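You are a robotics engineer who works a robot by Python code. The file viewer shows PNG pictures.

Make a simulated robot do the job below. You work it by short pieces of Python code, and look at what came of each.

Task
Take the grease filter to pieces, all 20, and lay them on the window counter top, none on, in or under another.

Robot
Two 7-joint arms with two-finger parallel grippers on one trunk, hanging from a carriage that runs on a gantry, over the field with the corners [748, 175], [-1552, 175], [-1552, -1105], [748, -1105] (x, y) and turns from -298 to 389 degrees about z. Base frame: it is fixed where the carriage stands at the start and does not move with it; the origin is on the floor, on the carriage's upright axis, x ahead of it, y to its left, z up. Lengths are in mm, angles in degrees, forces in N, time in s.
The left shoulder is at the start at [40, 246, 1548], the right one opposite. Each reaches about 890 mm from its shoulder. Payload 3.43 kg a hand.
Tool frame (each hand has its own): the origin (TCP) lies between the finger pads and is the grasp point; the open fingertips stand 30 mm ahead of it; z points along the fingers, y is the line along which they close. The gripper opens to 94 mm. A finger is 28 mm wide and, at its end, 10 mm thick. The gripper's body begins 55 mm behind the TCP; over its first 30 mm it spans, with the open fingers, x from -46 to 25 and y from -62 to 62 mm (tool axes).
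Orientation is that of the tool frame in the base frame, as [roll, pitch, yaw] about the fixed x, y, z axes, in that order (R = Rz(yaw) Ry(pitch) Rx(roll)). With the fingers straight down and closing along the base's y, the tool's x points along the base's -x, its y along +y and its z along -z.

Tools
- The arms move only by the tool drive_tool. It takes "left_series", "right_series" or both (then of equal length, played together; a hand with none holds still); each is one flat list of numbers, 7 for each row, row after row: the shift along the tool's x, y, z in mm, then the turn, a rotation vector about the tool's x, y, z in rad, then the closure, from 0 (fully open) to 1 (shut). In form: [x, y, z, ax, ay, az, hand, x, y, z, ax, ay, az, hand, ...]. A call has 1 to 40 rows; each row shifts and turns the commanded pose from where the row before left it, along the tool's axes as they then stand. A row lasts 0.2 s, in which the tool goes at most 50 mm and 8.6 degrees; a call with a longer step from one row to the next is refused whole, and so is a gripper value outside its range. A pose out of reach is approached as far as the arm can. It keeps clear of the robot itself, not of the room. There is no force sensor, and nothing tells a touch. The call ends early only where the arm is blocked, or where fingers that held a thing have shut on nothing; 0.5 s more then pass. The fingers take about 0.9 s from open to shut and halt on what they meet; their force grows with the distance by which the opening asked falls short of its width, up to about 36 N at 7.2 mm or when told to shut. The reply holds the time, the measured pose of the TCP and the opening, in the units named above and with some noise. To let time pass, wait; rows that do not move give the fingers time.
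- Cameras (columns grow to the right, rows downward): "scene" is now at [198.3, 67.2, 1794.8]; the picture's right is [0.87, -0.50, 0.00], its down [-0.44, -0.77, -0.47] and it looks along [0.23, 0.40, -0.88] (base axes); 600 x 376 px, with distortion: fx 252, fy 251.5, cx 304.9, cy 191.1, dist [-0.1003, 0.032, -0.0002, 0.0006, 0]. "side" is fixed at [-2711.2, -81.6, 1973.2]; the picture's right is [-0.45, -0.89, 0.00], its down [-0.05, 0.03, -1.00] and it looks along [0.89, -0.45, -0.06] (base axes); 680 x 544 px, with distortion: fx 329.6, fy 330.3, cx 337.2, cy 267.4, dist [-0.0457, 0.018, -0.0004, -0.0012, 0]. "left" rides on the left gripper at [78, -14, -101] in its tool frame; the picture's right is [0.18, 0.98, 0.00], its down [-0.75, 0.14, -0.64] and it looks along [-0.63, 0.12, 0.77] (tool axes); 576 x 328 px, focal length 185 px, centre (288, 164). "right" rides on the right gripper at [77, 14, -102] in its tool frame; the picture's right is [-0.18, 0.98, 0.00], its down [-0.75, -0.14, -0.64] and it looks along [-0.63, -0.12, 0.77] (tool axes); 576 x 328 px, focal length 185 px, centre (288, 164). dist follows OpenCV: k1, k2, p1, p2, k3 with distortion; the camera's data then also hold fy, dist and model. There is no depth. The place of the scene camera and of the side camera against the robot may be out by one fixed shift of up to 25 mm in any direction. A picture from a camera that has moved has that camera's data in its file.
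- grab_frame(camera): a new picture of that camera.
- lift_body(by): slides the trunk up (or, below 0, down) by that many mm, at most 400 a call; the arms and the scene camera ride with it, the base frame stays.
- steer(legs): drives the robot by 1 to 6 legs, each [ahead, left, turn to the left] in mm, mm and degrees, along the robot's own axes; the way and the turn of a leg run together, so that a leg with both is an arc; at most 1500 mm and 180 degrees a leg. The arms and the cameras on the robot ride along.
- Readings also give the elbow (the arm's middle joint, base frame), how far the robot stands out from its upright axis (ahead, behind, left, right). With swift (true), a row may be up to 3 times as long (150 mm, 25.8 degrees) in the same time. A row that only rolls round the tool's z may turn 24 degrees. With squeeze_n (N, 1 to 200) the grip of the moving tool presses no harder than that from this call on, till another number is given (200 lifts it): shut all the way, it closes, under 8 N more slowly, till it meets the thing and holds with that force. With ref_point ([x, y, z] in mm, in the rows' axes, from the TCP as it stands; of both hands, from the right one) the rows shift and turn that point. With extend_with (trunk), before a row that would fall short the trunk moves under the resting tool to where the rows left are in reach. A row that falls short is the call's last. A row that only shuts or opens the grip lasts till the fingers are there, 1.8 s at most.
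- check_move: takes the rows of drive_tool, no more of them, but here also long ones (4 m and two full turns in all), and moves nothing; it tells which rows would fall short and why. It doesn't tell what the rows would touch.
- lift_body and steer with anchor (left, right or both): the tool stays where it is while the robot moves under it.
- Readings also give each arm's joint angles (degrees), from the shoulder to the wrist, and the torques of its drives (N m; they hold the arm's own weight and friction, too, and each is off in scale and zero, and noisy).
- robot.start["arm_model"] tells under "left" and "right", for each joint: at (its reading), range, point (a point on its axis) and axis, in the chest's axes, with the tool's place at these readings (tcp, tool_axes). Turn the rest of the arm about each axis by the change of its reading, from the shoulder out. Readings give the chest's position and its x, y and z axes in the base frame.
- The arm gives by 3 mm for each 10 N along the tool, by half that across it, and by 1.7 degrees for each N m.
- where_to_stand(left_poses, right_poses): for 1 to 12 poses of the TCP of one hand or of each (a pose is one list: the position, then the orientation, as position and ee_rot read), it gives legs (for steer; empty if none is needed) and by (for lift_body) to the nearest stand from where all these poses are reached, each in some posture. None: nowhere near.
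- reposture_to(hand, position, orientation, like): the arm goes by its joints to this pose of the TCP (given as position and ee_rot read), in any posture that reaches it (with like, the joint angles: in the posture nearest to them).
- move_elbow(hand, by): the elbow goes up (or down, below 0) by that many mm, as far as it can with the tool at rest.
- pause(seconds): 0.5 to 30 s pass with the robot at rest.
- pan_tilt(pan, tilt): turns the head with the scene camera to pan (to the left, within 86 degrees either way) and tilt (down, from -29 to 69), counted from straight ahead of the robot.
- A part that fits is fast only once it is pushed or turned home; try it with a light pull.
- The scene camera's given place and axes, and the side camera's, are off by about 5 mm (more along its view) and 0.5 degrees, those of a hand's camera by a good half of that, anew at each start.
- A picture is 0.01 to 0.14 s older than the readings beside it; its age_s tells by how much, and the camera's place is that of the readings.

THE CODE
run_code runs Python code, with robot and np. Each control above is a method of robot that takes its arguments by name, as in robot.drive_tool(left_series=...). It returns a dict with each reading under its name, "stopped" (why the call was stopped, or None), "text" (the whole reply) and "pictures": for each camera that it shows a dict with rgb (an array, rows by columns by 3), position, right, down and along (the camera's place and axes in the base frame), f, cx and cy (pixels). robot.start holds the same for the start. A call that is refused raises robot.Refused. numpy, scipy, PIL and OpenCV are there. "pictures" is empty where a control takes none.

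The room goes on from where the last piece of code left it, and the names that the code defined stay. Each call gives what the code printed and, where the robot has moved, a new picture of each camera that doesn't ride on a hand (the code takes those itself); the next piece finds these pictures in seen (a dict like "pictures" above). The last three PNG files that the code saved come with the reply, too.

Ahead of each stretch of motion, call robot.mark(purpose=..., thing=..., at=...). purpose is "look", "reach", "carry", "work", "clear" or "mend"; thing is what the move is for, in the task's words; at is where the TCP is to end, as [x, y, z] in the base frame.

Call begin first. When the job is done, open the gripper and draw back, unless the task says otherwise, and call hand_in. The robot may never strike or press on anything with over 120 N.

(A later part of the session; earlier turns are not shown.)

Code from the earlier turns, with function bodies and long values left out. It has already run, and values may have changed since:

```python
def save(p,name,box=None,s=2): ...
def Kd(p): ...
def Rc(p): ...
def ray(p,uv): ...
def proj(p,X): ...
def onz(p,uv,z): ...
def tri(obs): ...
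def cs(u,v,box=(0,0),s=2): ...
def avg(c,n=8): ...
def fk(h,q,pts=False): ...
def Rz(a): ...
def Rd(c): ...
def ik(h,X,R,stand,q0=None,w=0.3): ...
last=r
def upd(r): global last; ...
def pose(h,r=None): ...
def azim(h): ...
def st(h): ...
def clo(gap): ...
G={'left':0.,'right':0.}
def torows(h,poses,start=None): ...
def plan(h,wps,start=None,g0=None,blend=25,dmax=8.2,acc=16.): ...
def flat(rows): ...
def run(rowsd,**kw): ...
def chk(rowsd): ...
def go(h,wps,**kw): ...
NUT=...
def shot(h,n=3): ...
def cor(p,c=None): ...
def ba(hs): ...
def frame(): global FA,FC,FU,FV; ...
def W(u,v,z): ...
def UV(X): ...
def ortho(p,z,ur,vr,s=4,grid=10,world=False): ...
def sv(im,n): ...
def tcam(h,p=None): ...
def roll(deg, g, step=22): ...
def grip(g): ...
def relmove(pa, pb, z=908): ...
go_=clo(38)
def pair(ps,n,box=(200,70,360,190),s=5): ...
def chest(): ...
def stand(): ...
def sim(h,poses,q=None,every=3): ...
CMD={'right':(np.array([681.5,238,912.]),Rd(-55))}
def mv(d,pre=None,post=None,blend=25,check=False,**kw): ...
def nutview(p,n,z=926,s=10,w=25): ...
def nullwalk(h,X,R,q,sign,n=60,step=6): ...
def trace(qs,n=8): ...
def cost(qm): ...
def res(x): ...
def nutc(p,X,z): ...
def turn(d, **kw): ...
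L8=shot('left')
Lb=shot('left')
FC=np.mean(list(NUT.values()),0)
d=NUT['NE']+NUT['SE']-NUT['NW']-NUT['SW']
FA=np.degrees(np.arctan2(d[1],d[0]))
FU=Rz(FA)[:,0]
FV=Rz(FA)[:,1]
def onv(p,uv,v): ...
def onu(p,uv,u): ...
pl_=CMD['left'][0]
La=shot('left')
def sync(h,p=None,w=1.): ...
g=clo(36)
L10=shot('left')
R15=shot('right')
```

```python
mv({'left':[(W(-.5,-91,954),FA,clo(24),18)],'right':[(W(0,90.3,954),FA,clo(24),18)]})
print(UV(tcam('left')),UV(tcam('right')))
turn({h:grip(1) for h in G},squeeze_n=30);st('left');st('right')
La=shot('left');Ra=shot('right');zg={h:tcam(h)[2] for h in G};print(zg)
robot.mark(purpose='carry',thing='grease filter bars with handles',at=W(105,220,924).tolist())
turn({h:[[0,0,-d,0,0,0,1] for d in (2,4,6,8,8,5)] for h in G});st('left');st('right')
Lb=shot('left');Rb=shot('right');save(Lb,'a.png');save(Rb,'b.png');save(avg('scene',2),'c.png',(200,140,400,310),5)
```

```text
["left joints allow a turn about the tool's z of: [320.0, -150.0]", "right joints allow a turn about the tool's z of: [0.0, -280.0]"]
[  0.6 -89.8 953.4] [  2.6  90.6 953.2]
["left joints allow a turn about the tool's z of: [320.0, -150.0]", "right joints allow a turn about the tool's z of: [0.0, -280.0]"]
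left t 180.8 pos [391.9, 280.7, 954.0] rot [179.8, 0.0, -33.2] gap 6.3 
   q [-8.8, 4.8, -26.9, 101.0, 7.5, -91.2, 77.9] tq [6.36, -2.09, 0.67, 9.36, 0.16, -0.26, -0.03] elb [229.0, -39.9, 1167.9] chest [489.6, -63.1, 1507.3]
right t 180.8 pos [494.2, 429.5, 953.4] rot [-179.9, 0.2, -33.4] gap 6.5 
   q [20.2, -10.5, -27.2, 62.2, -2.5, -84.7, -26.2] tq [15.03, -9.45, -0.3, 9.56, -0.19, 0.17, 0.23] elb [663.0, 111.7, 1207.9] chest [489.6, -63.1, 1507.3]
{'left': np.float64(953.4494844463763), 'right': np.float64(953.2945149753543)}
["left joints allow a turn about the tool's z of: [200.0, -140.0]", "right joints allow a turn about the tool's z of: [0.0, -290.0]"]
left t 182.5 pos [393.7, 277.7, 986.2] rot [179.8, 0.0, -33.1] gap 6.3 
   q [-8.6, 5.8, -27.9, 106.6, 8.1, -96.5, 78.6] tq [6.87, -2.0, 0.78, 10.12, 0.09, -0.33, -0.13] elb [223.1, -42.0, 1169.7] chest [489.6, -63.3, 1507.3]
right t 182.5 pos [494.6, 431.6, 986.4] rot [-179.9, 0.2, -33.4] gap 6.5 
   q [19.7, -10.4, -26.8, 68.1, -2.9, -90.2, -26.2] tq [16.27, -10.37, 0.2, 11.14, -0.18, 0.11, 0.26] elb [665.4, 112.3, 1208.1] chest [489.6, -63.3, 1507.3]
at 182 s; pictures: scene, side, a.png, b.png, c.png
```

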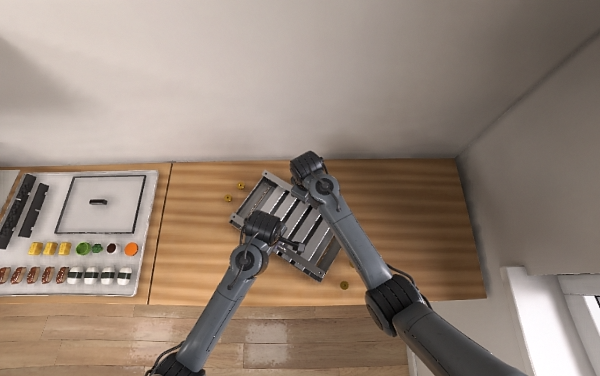

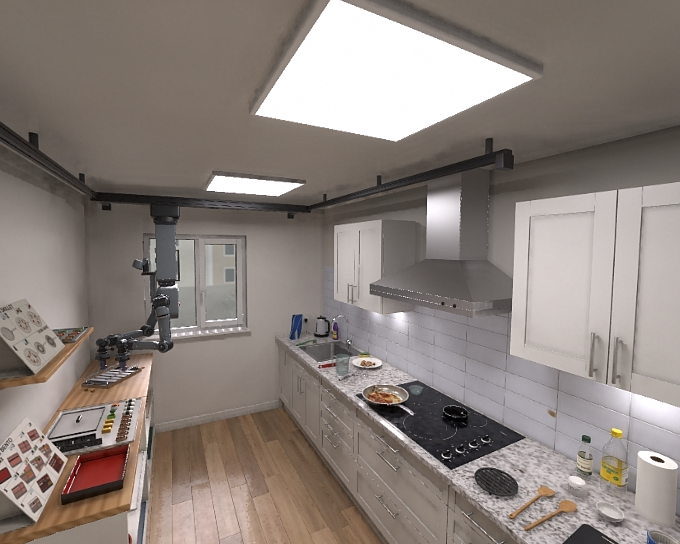

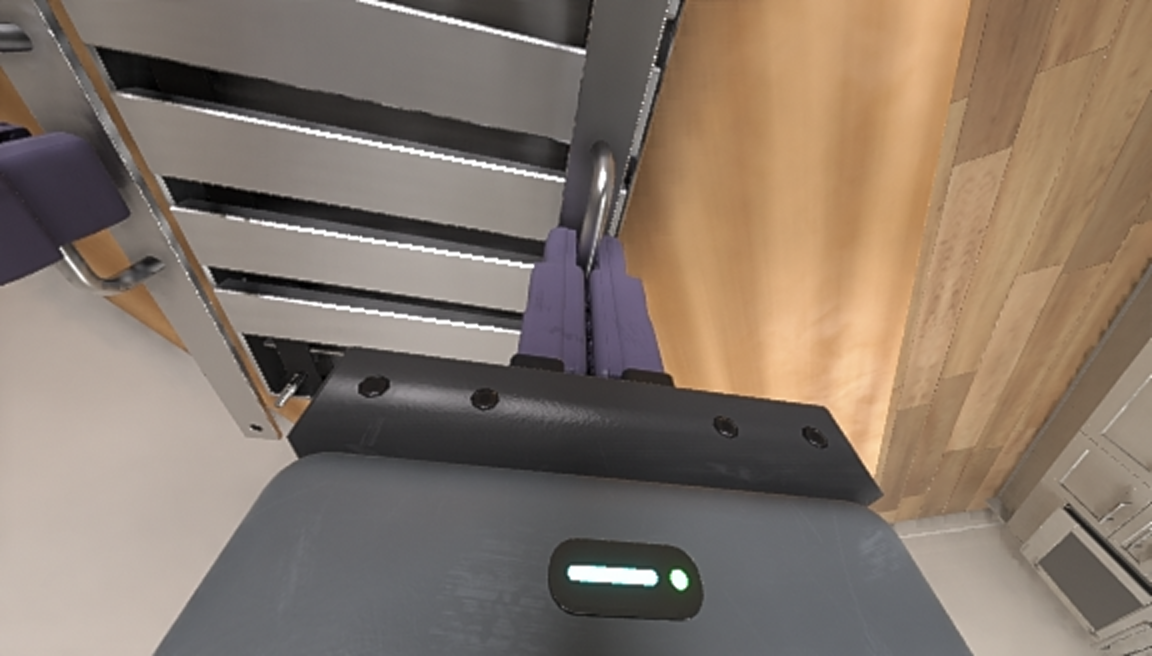

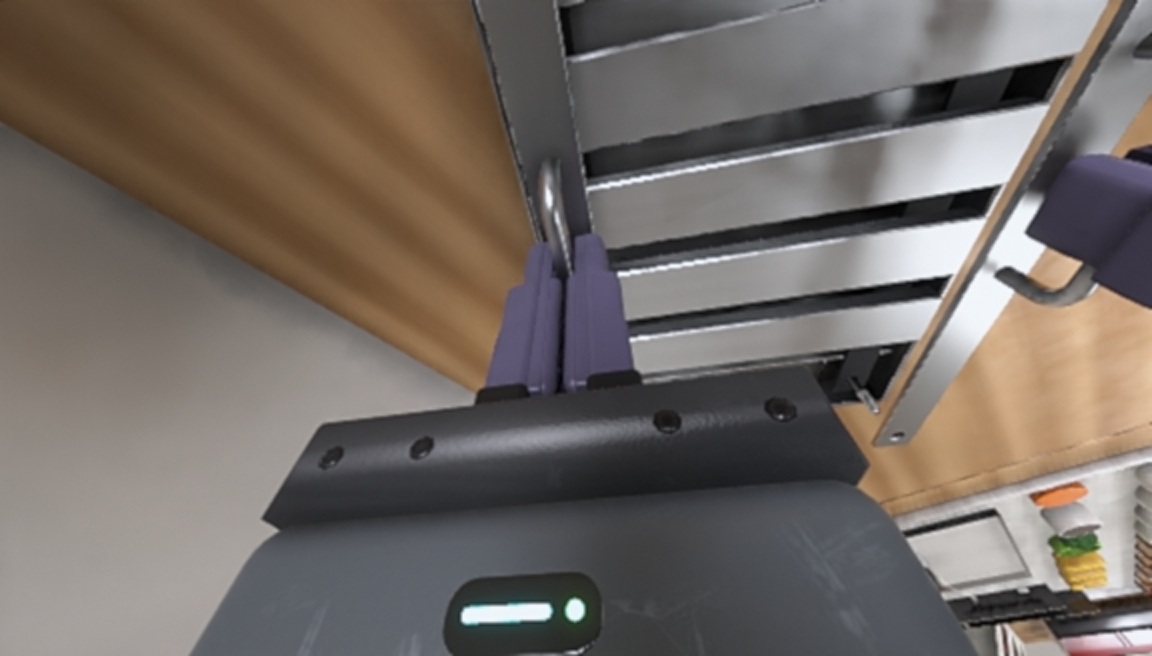

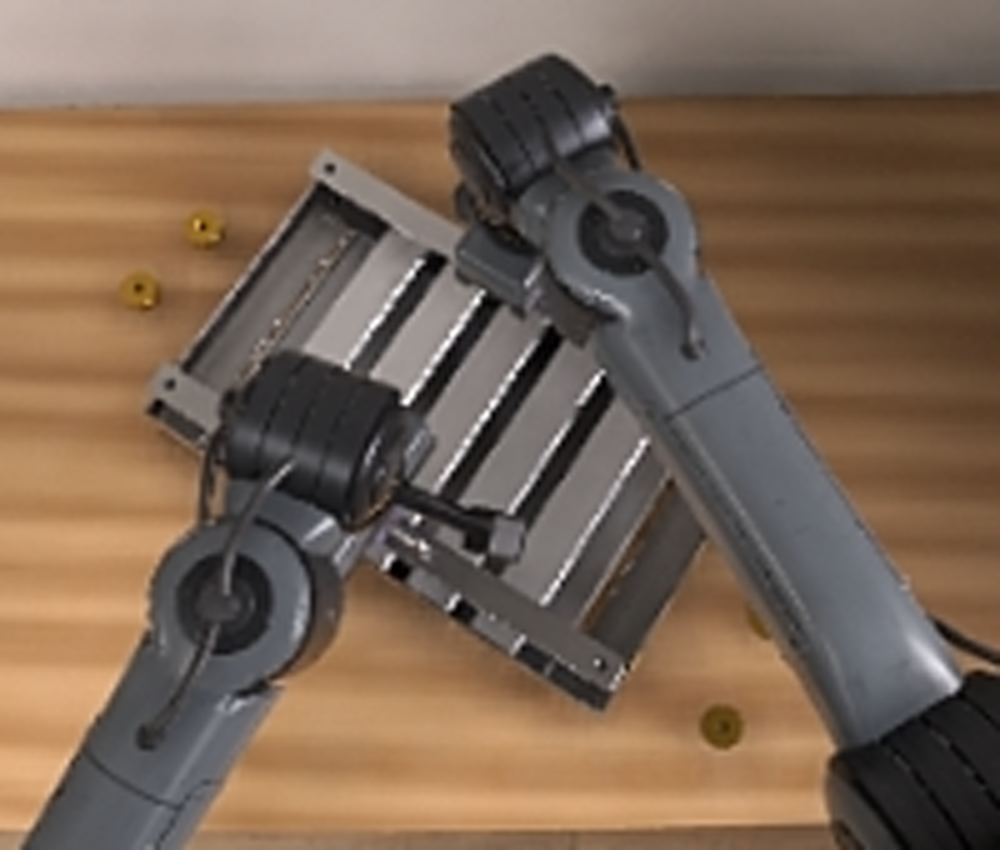

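```python
mv({'left':[(W(-75,-220,985),FA,1,30),(W(-75,-220,940),FA,1,20),(W(-75,-220,923.5),FA,1,8)],
    'right':[(W(105,220,985),FA,1,32),(W(105,220,940),FA,1,20),(W(105,220,923.5),FA,1,8)]},blend=15);st('left');st('right')
La=shot('left');Ra=shot('right');print(UV(tcam('left',La)),UV(tcam('right',Ra)))
robot.mark(purpose='clear',thing='grease filter bars with handles',at=W(105,220,975).tolist())
turn({h:grip(clo(30)) for h in G})
Lb=shot('left');Rb=shot('right');pair([La,Lb],'a.png',(220,40,360,170));pair([Ra,Rb],'b.png',(220,40,360,170));S3=avg('scene',3);save(S3,'c.png',(160,140,440,310),5)
```

```text
["left joints allow a turn about the tool's z of: [350.0, -130.0]", "right joints allow a turn about the tool's z of: [130.0, -270.0]"]
left t 185.1 pos [259.6, 214.8, 923.4] rot [179.9, -0.1, -33.2] gap 6.3 
   q [-26.3, 0.8, -3.4, 109.0, 6.2, -82.8, 55.3] tq [1.74, 0.47, 0.4, 10.33, 0.09, -0.39, -0.13] elb [237.0, -141.5, 1191.4] chest [489.6, -63.2, 1507.7]
right t 185.1 pos [651.9, 480.0, 923.4] rot [-179.8, 0.2, -33.4] gap 6.5 
   q [24.2, -1.8, -10.9, 55.0, -14.6, -78.5, -32.8] tq [17.91, -4.14, 0.23, 10.24, -0.19, 0.05, 0.22] elb [725.7, 138.6, 1213.6] chest [489.6, -63.2, 1507.7]
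[ -75.3 -218.4  923.8] [106.3 218.9 923.2]
["left joints allow a turn about the tool's z of: [350.0, -130.0]", "right joints allow a turn about the tool's z of: [130.0, -270.0]"]
at 186 s; pictures: scene, side, a.png, b.png, c.png
```

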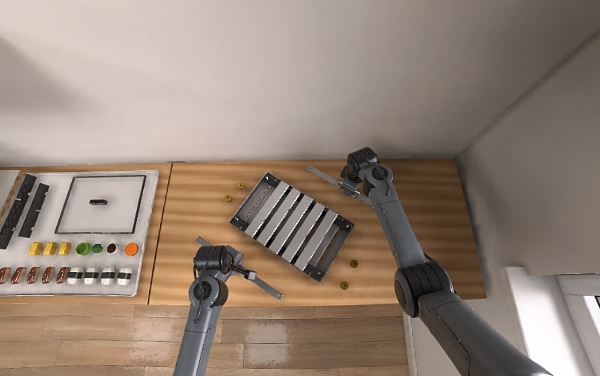

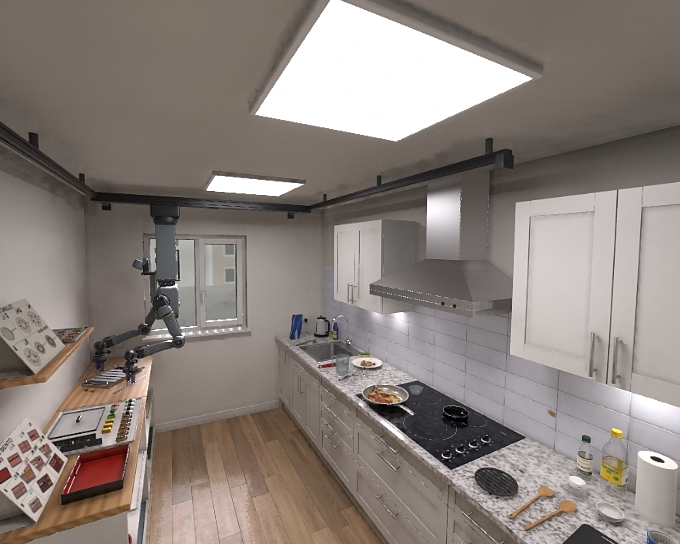

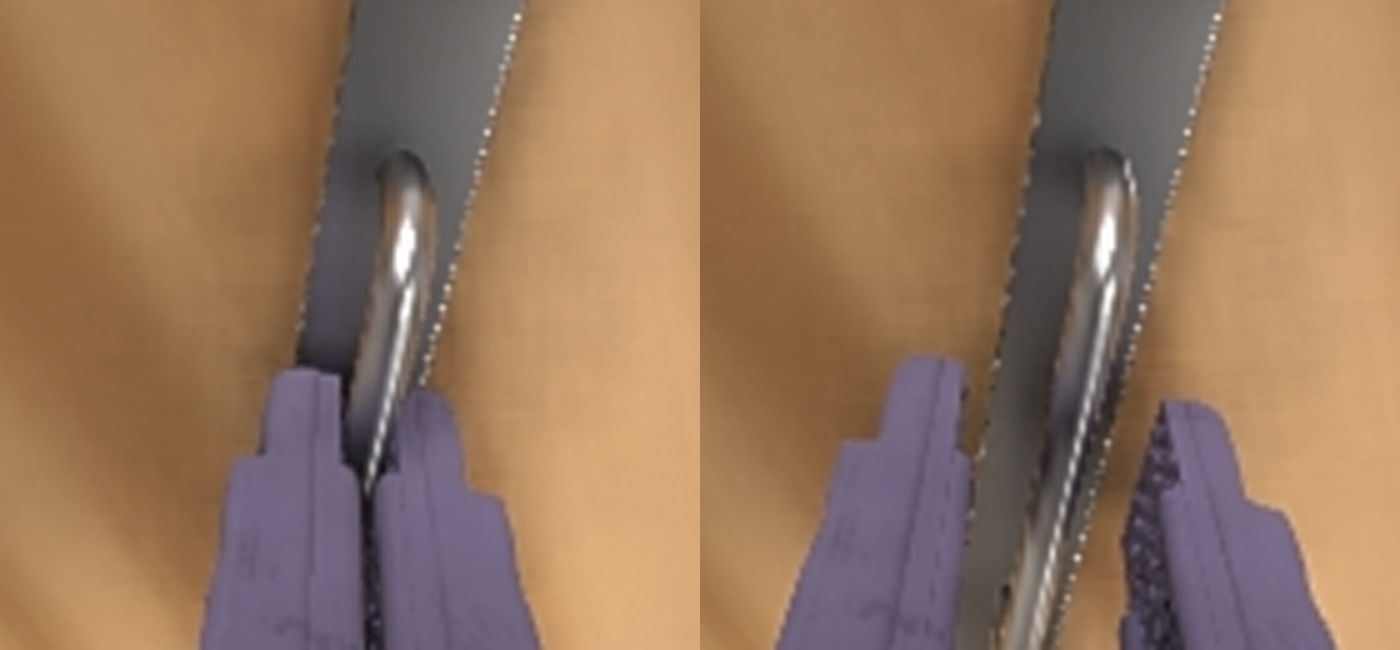

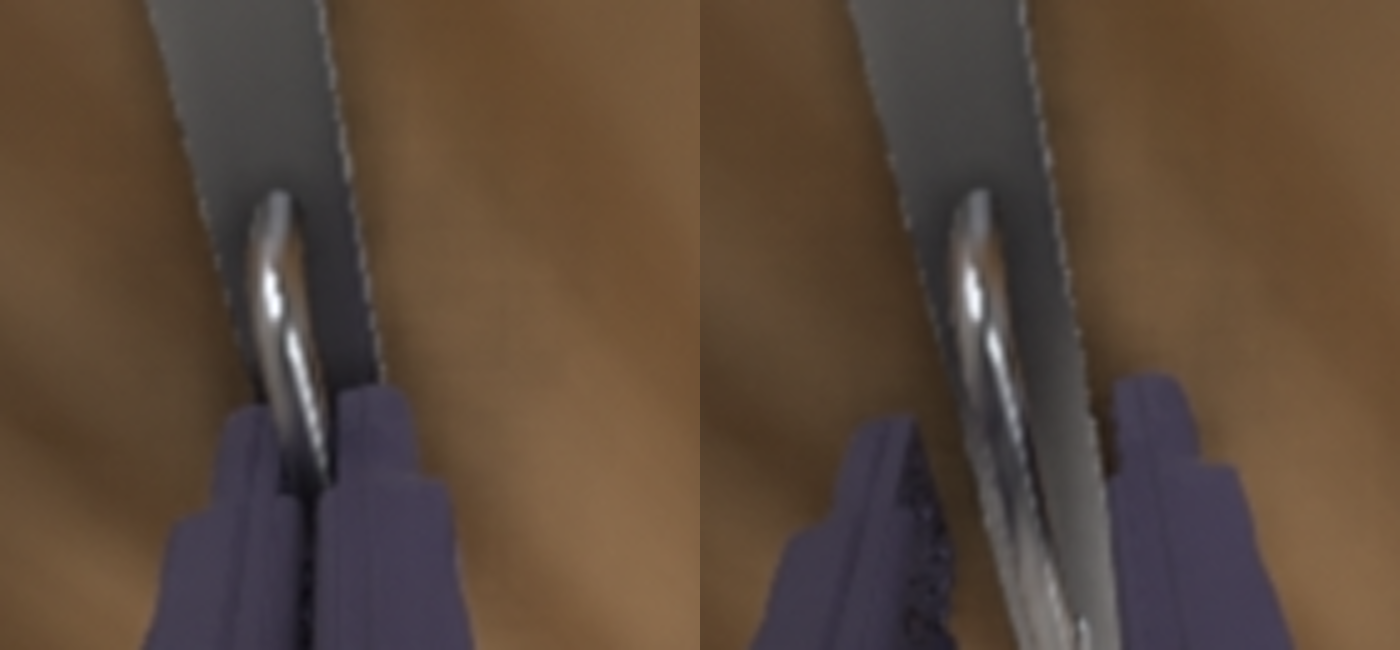

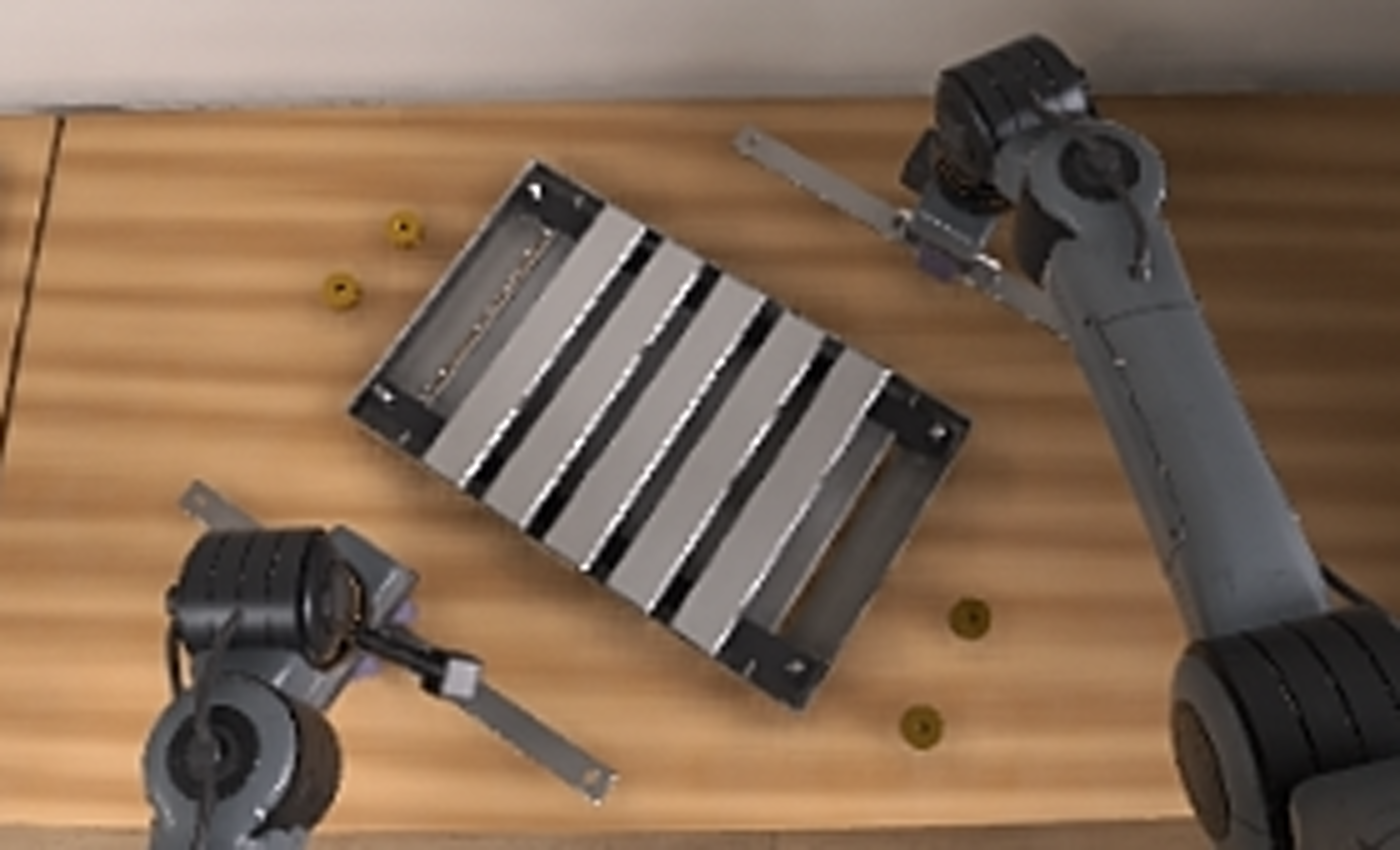

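```python
CB=FA-90;g=clo(41)
robot.mark(purpose='reach',thing='grease filter upper baffles',at=W(100,0,929).tolist())
mv({'left':[(W(-75,-220,950),FA,clo(30),25),(W(-75,-215,978),FA-5,clo(32),30),(W(-100,0,978),CB,g,40),(W(-100,0,950),CB,g,15)],
    'right':[(W(105,220,950),FA,clo(30),25),(W(105,215,978),FA-5,clo(32),30),(W(100,0,978),CB,g,40),(W(100,0,950),CB,g,15)]},blend=15);st('left');st('right')
La=shot('left');Ra=shot('right');print(UV(tcam('left',La)),UV(tcam('right',Ra)))
sv(np.hstack([ortho(La,908.5,(-160,-40),(-80,60),6),ortho(Ra,908.5,(40,160),(-80,60),6)]),'a.png');save(La,'b.png');save(Ra,'c.png')
```

```text
["left joints allow a turn about the tool's z of: [300.0, -180.0]", "right joints allow a turn about the tool's z of: [100.0, -310.0]"]
left t 189.3 pos [357.8, 410.0, 947.8] rot [179.9, -0.1, -123.3] gap 40.6 
   q [9.8, -0.9, -10.3, 78.7, -25.3, -88.2, 3.5] tq [13.44, -0.94, 0.53, 9.01, 0.18, -0.31, -0.09] elb [255.3, 71.4, 1179.9] chest [489.6, -63.1, 1507.7]
right t 189.3 pos [528.3, 298.1, 949.6] rot [-179.9, 0.2, -123.3] gap 40.5 
   q [0.6, -0.2, -40.3, 89.5, 31.9, -90.0, 40.4] tq [7.97, -7.55, -0.36, 9.84, -0.06, 0.13, 0.3] elb [716.4, 1.8, 1168.2] chest [489.6, -63.1, 1507.7]
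[-99.4  -2.5 949. ] [101.8  -0.9 948.3]
at 189 s; pictures: scene, side, a.png, b.png, c.png
```

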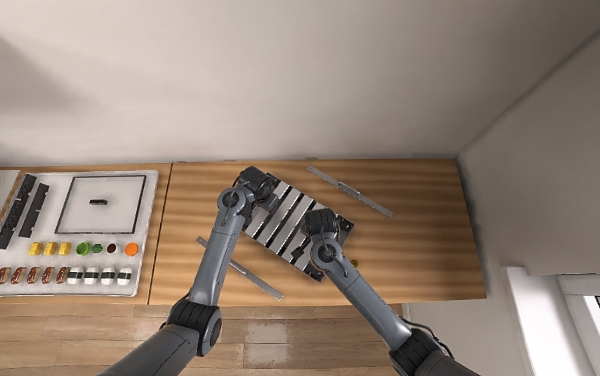

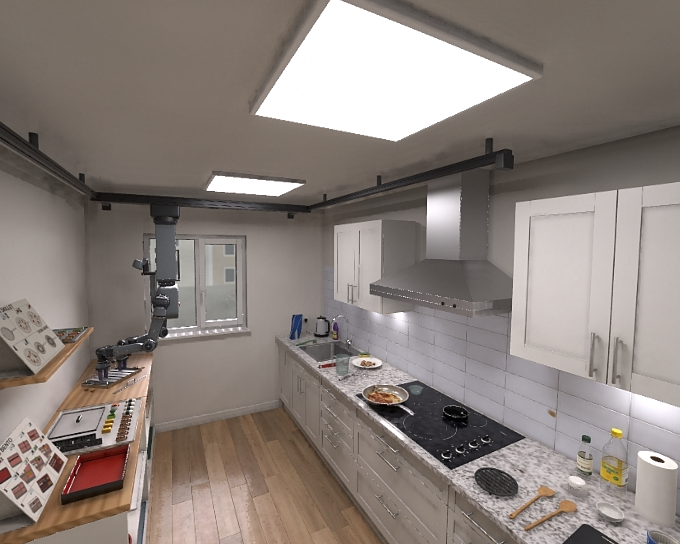

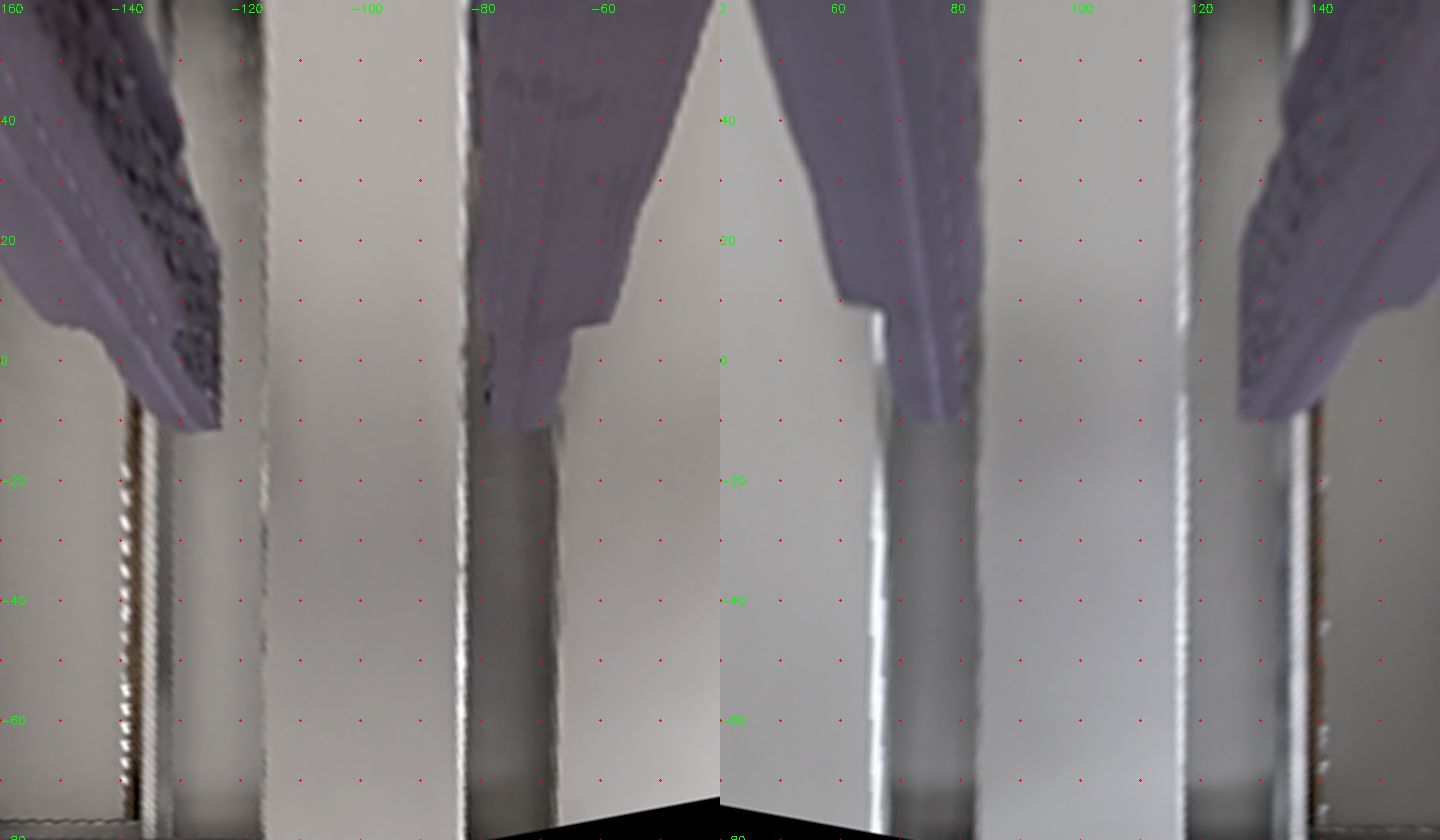

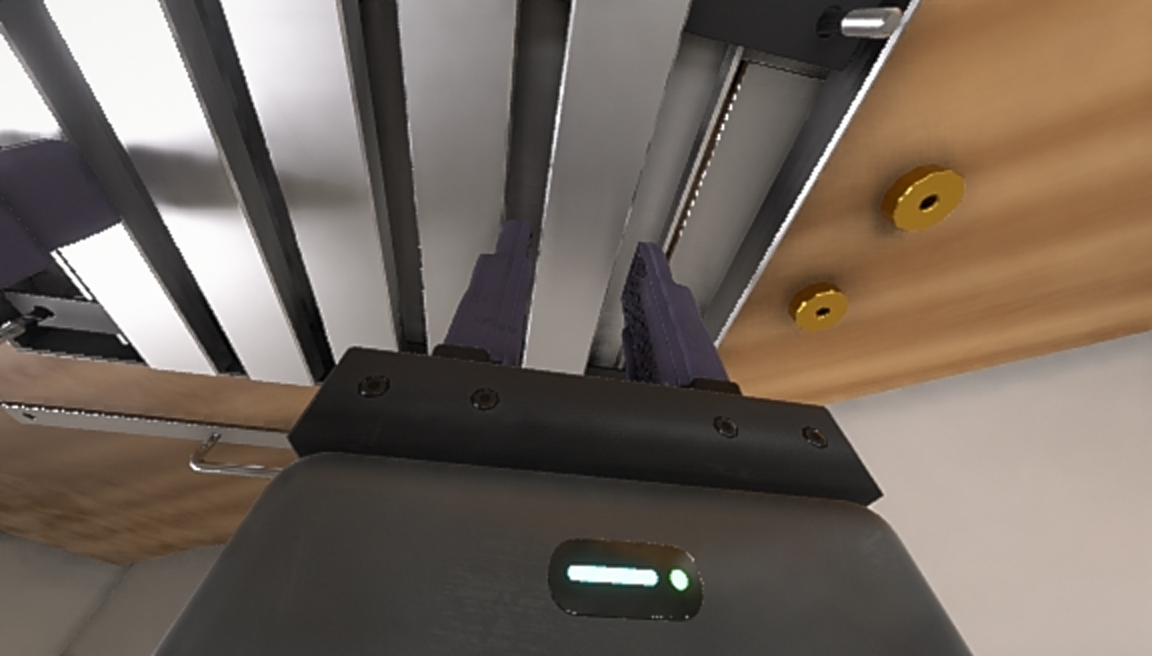

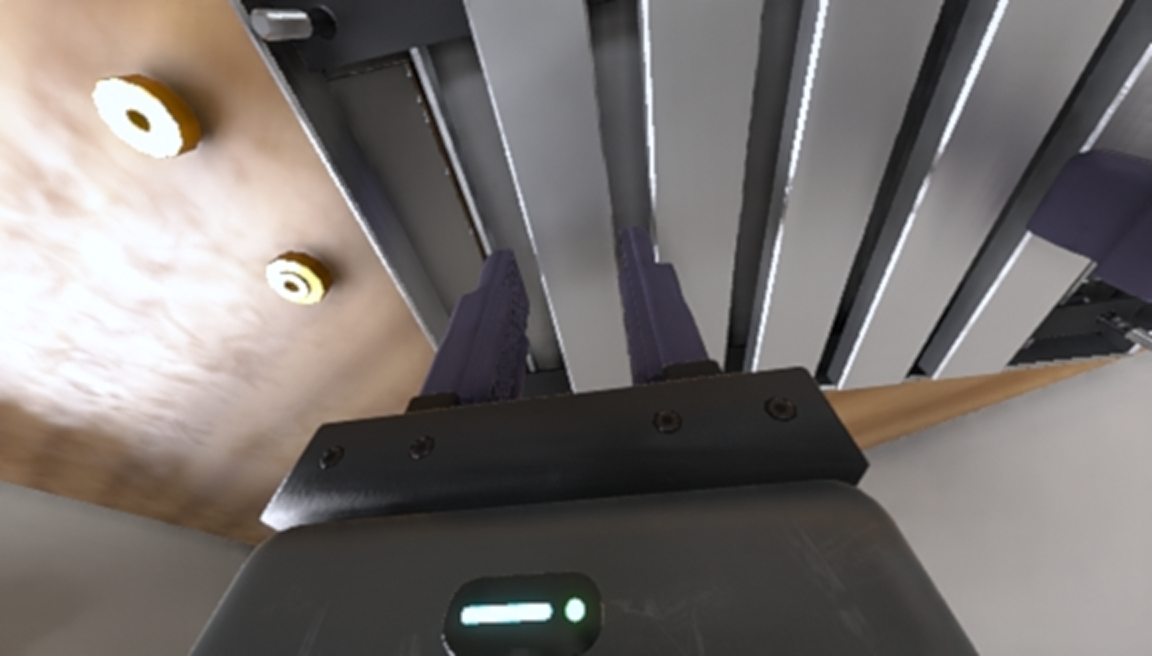

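```python
print(UV(cor(La)['position']),UV(cor(Ra)['position']))
sv(np.vstack([ortho(La,908.5,(-40,120),(-60,-20),10,grid=5),ortho(Ra,908.5,(-120,40),(-60,-20),10,grid=5)]),'a.png')
sv(np.hstack([ortho(La,898.5,(-195,-105),(-110,-50),8,grid=5),ortho(Ra,898.5,(105,195),(-110,-50),8,grid=5)]),'b.png')
```

```text
[ -84.6  -76.4 1050.1] [  85.9  -78.6 1050. ]
at 189 s; pictures: a.png, b.png
```

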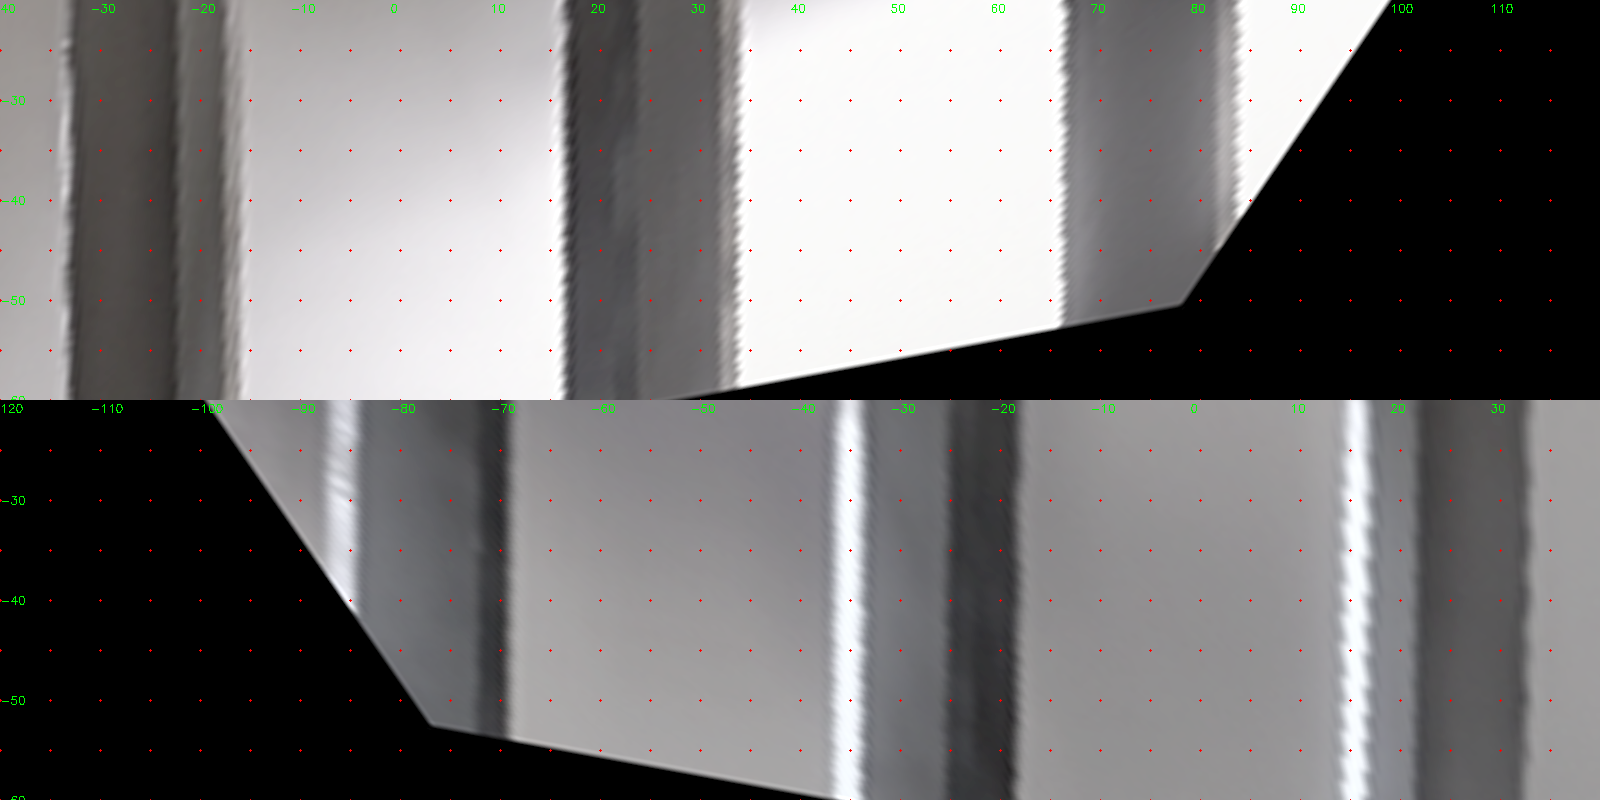

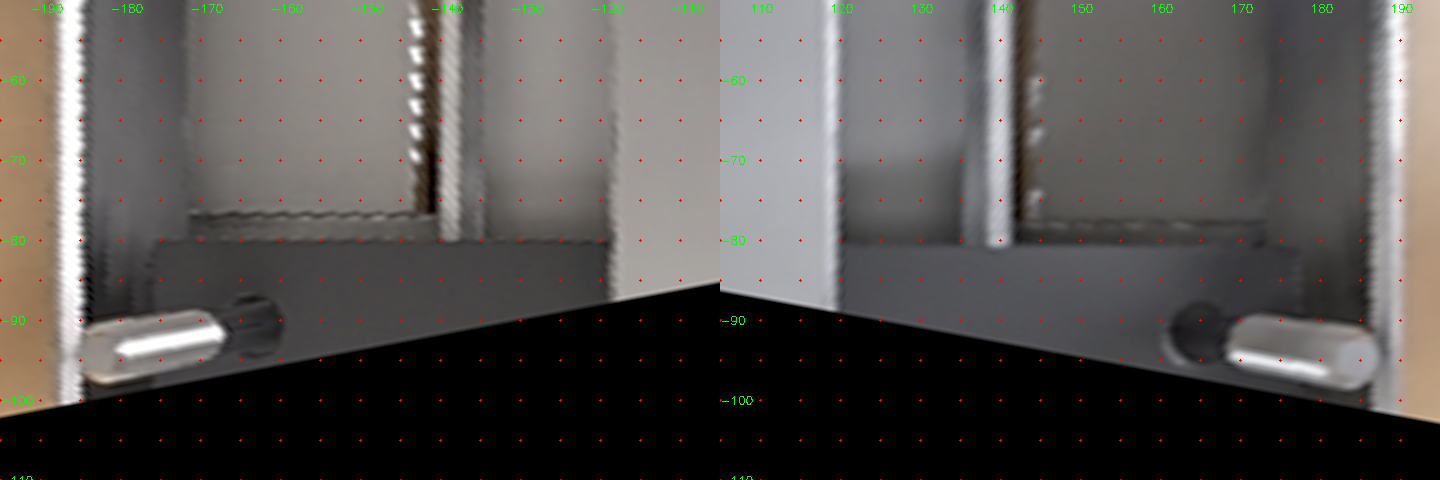

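```python
def resync(h,p=None):
    CMD[h]=(tcam(h,p),CMD[h][1])
print(UV(CMD['left'][0]),UV(CMD['right'][0]))
resync('left',La);resync('right',Ra)
mv({'left':[(W(-99,-1,928.5),CB,g,9)],'right':[(W(100,-.5,928.5),CB,g,9)]});st('left');st('right')
La=shot('left');Ra=shot('right');print(UV(tcam('left',La)),UV(tcam('right',Ra)))
sv(np.hstack([ortho(La,908.5,(-150,-50),(-50,30),7),ortho(Ra,908.5,(50,150),(-50,30),7)]),'a.png')
zg={h:(tcam(h)[2]+pose(h)[0][2])/2 for h in G};print(zg)
assert max(zg.values())<931.5
turn({h:grip(1) for h in G},squeeze_n=20);st('left');st('right')
robot.mark(purpose='carry',thing='grease filter upper baffles',at=[902,222,911])
turn({h:[[0,0,-d,0,0,0,1] for d in (3,7,12,14,10)] for h in G});st('left');st('right')
Lb=shot('left');Rb=shot('right');save(Lb,'b.png');save(Rb,'c.png')
```

```text
[-100.   -0.  950.] [100.   0. 950.]
["left joints allow a turn about the tool's z of: [300.0, -150.0]", "right joints allow a turn about the tool's z of: [60.0, -360.0]"]
left t 190.4 pos [360.1, 412.3, 928.2] rot [179.8, -0.1, -123.2] gap 40.6 
   q [10.8, 0.1, -12.0, 74.6, -24.1, -84.6, 3.9] tq [13.81, -1.29, 1.23, 8.8, 0.09, -0.31, -0.18] elb [252.0, 74.9, 1180.0] chest [489.6, -63.1, 1507.7]
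right t 190.4 pos [527.1, 299.3, 929.6] rot [180.0, 0.2, -123.0] gap 40.5 
   q [0.0, -2.0, -38.3, 85.7, 30.8, -86.5, 39.4] tq [8.69, -7.71, -0.78, 9.8, -0.09, 0.28, 0.28] elb [704.3, -1.4, 1170.9] chest [489.6, -63.1, 1507.7]
[-99.3   0.4 928.8] [ 99.4  -0.6 929.3]
{'left': np.float64(928.5071003607858), 'right': np.float64(929.4347007889388)}
["left joints allow a turn about the tool's z of: [300.0, -150.0]", "right joints allow a turn about the tool's z of: [60.0, -360.0]"]
left t 191.3 pos [360.4, 412.3, 927.8] rot [179.9, -0.1, -123.2] gap 33.8 
   q [10.9, 0.1, -12.0, 74.4, -24.1, -84.6, 3.9] tq [13.49, -0.6, 1.85, 9.15, 0.25, -0.48, -0.15] elb [252.0, 74.9, 1180.0] chest [489.5, -63.1, 1507.7]
right t 191.3 pos [526.6, 299.7, 929.8] rot [179.9, 0.2, -123.2] gap 33.8 
   q [0.0, -2.1, -38.2, 85.8, 30.7, -86.4, 39.4] tq [7.35, -7.16, 0.32, 9.57, -0.03, 0.06, 0.16] elb [704.3, -1.4, 1170.9] chest [489.5, -63.1, 1507.7]
["left joints allow a turn about the tool's z of: [230.0, -260.0]", "right joints allow a turn about the tool's z of: [170.0, -300.0]"]
left t 192.9 pos [360.1, 411.9, 975.3] rot [179.9, -0.1, -123.2] gap 33.8 
   q [9.3, -2.6, -8.3, 83.2, -26.1, -93.0, 2.7] tq [13.66, -1.42, 0.28, 9.13, 0.13, -0.32, -0.15] elb [265.2, 67.4, 1178.5] chest [489.6, -63.1, 1507.7]
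right t 192.9 pos [526.3, 301.5, 976.0] rot [-180.0, 0.2, -123.2] gap 33.6 
   q [2.3, 1.6, -42.7, 93.4, 33.0, -94.6, 41.7] tq [9.29, -8.5, 0.3, 9.72, -0.22, 0.15, 0.21] elb [726.4, 9.6, 1170.3] chest [489.6, -63.1, 1507.7]
at 193 s; pictures: scene, side, a.png, b.png, c.png
```

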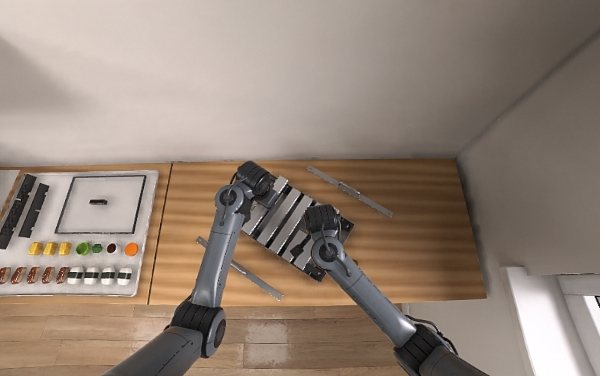

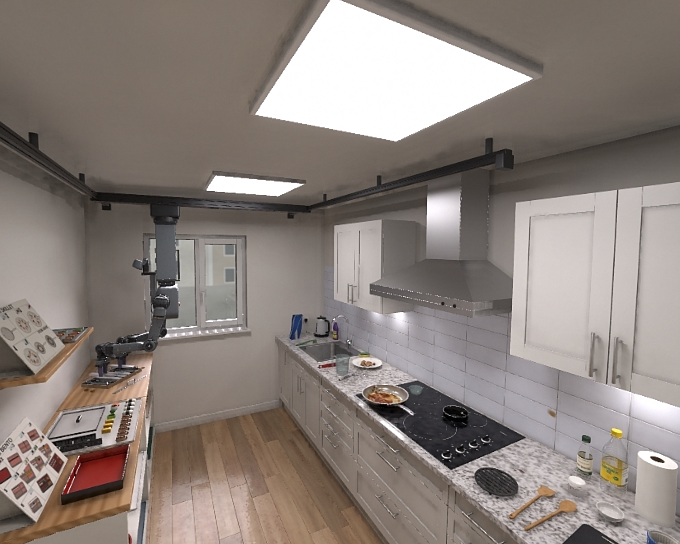

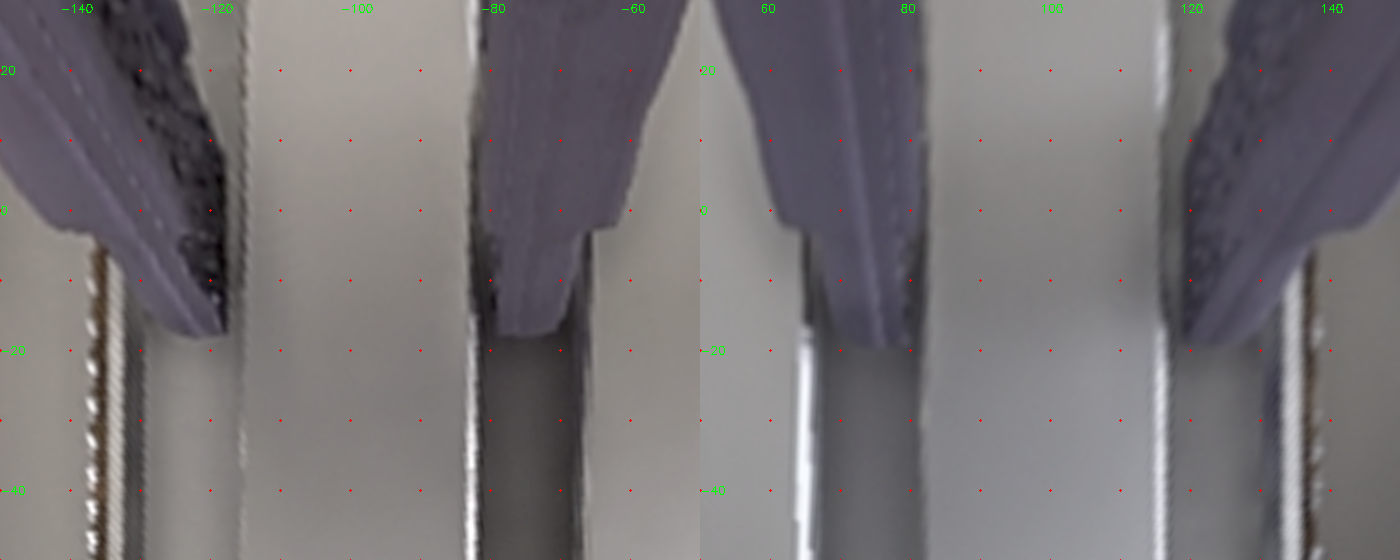

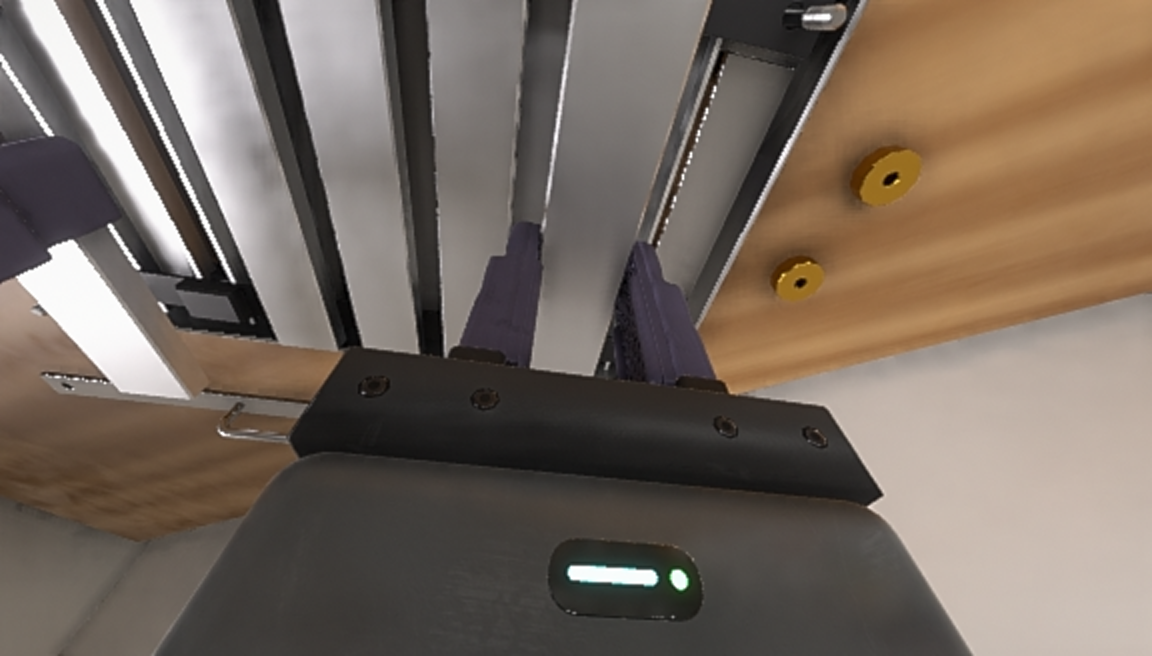

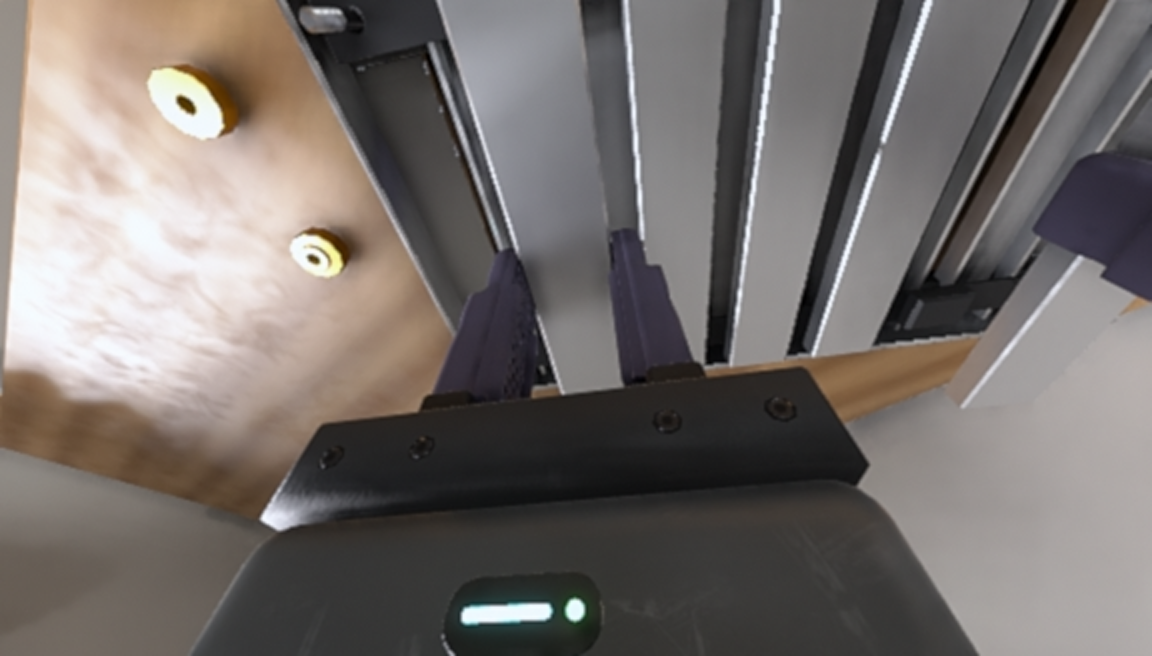

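```python
def carry(d,zc=975,c=-90):
    # d: hand -> (x,y,z)
    for h in d: sync(h)
    mv({h:[([x,y,zc],c,1,42),([x,y,z+14],c,1,22),([x,y,z],c,1,8)] for h,(x,y,z) in d.items()},blend=20)
    out={}
    for h in d:
        out[h]=shot(h);print(h,'set at',tcam(h,out[h]),last[h+'_position'],'gap',last[h+'_finger_gap'],'tq',last[h+'_joint torques'])
    return out
A_=carry({'left':(8,470,zg['left']-17.7),'right':(908,470,zg['right']-17.7)})
robot.mark(purpose='clear',thing='grease filter upper baffles',at=[908,470,940])
turn({h:grip(clo(41)) for h in G})
Lb=shot('left');Rb=shot('right');pair([A_['left'],Lb],'a.png',(220,40,360,200));pair([A_['right'],Rb],'b.png',(220,40,360,200))
print(last['left_finger_gap'],last['right_finger_gap'])
```

```text
["left joints allow a turn about the tool's z of: [200.0, -250.0]", "right joints allow a turn about the tool's z of: [330.0, -300.0]"]
left set at [  7.8 471.6 910.8] [7.5, 473.2, 910.3] gap 33.8 tq [17.66, 9.12, 1.29, 8.4, 0.12, -0.39, -0.14]
right set at [909.6 471.6 911.2] [910.1, 469.6, 910.7] gap 33.6 tq [16.53, 3.46, 0.22, 8.85, -0.22, 0.01, 0.16]
["left joints allow a turn about the tool's z of: [200.0, -250.0]", "right joints allow a turn about the tool's z of: [330.0, -300.0]"]
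40.7 43.7
at 198 s; pictures: scene, side, a.png, b.png
```

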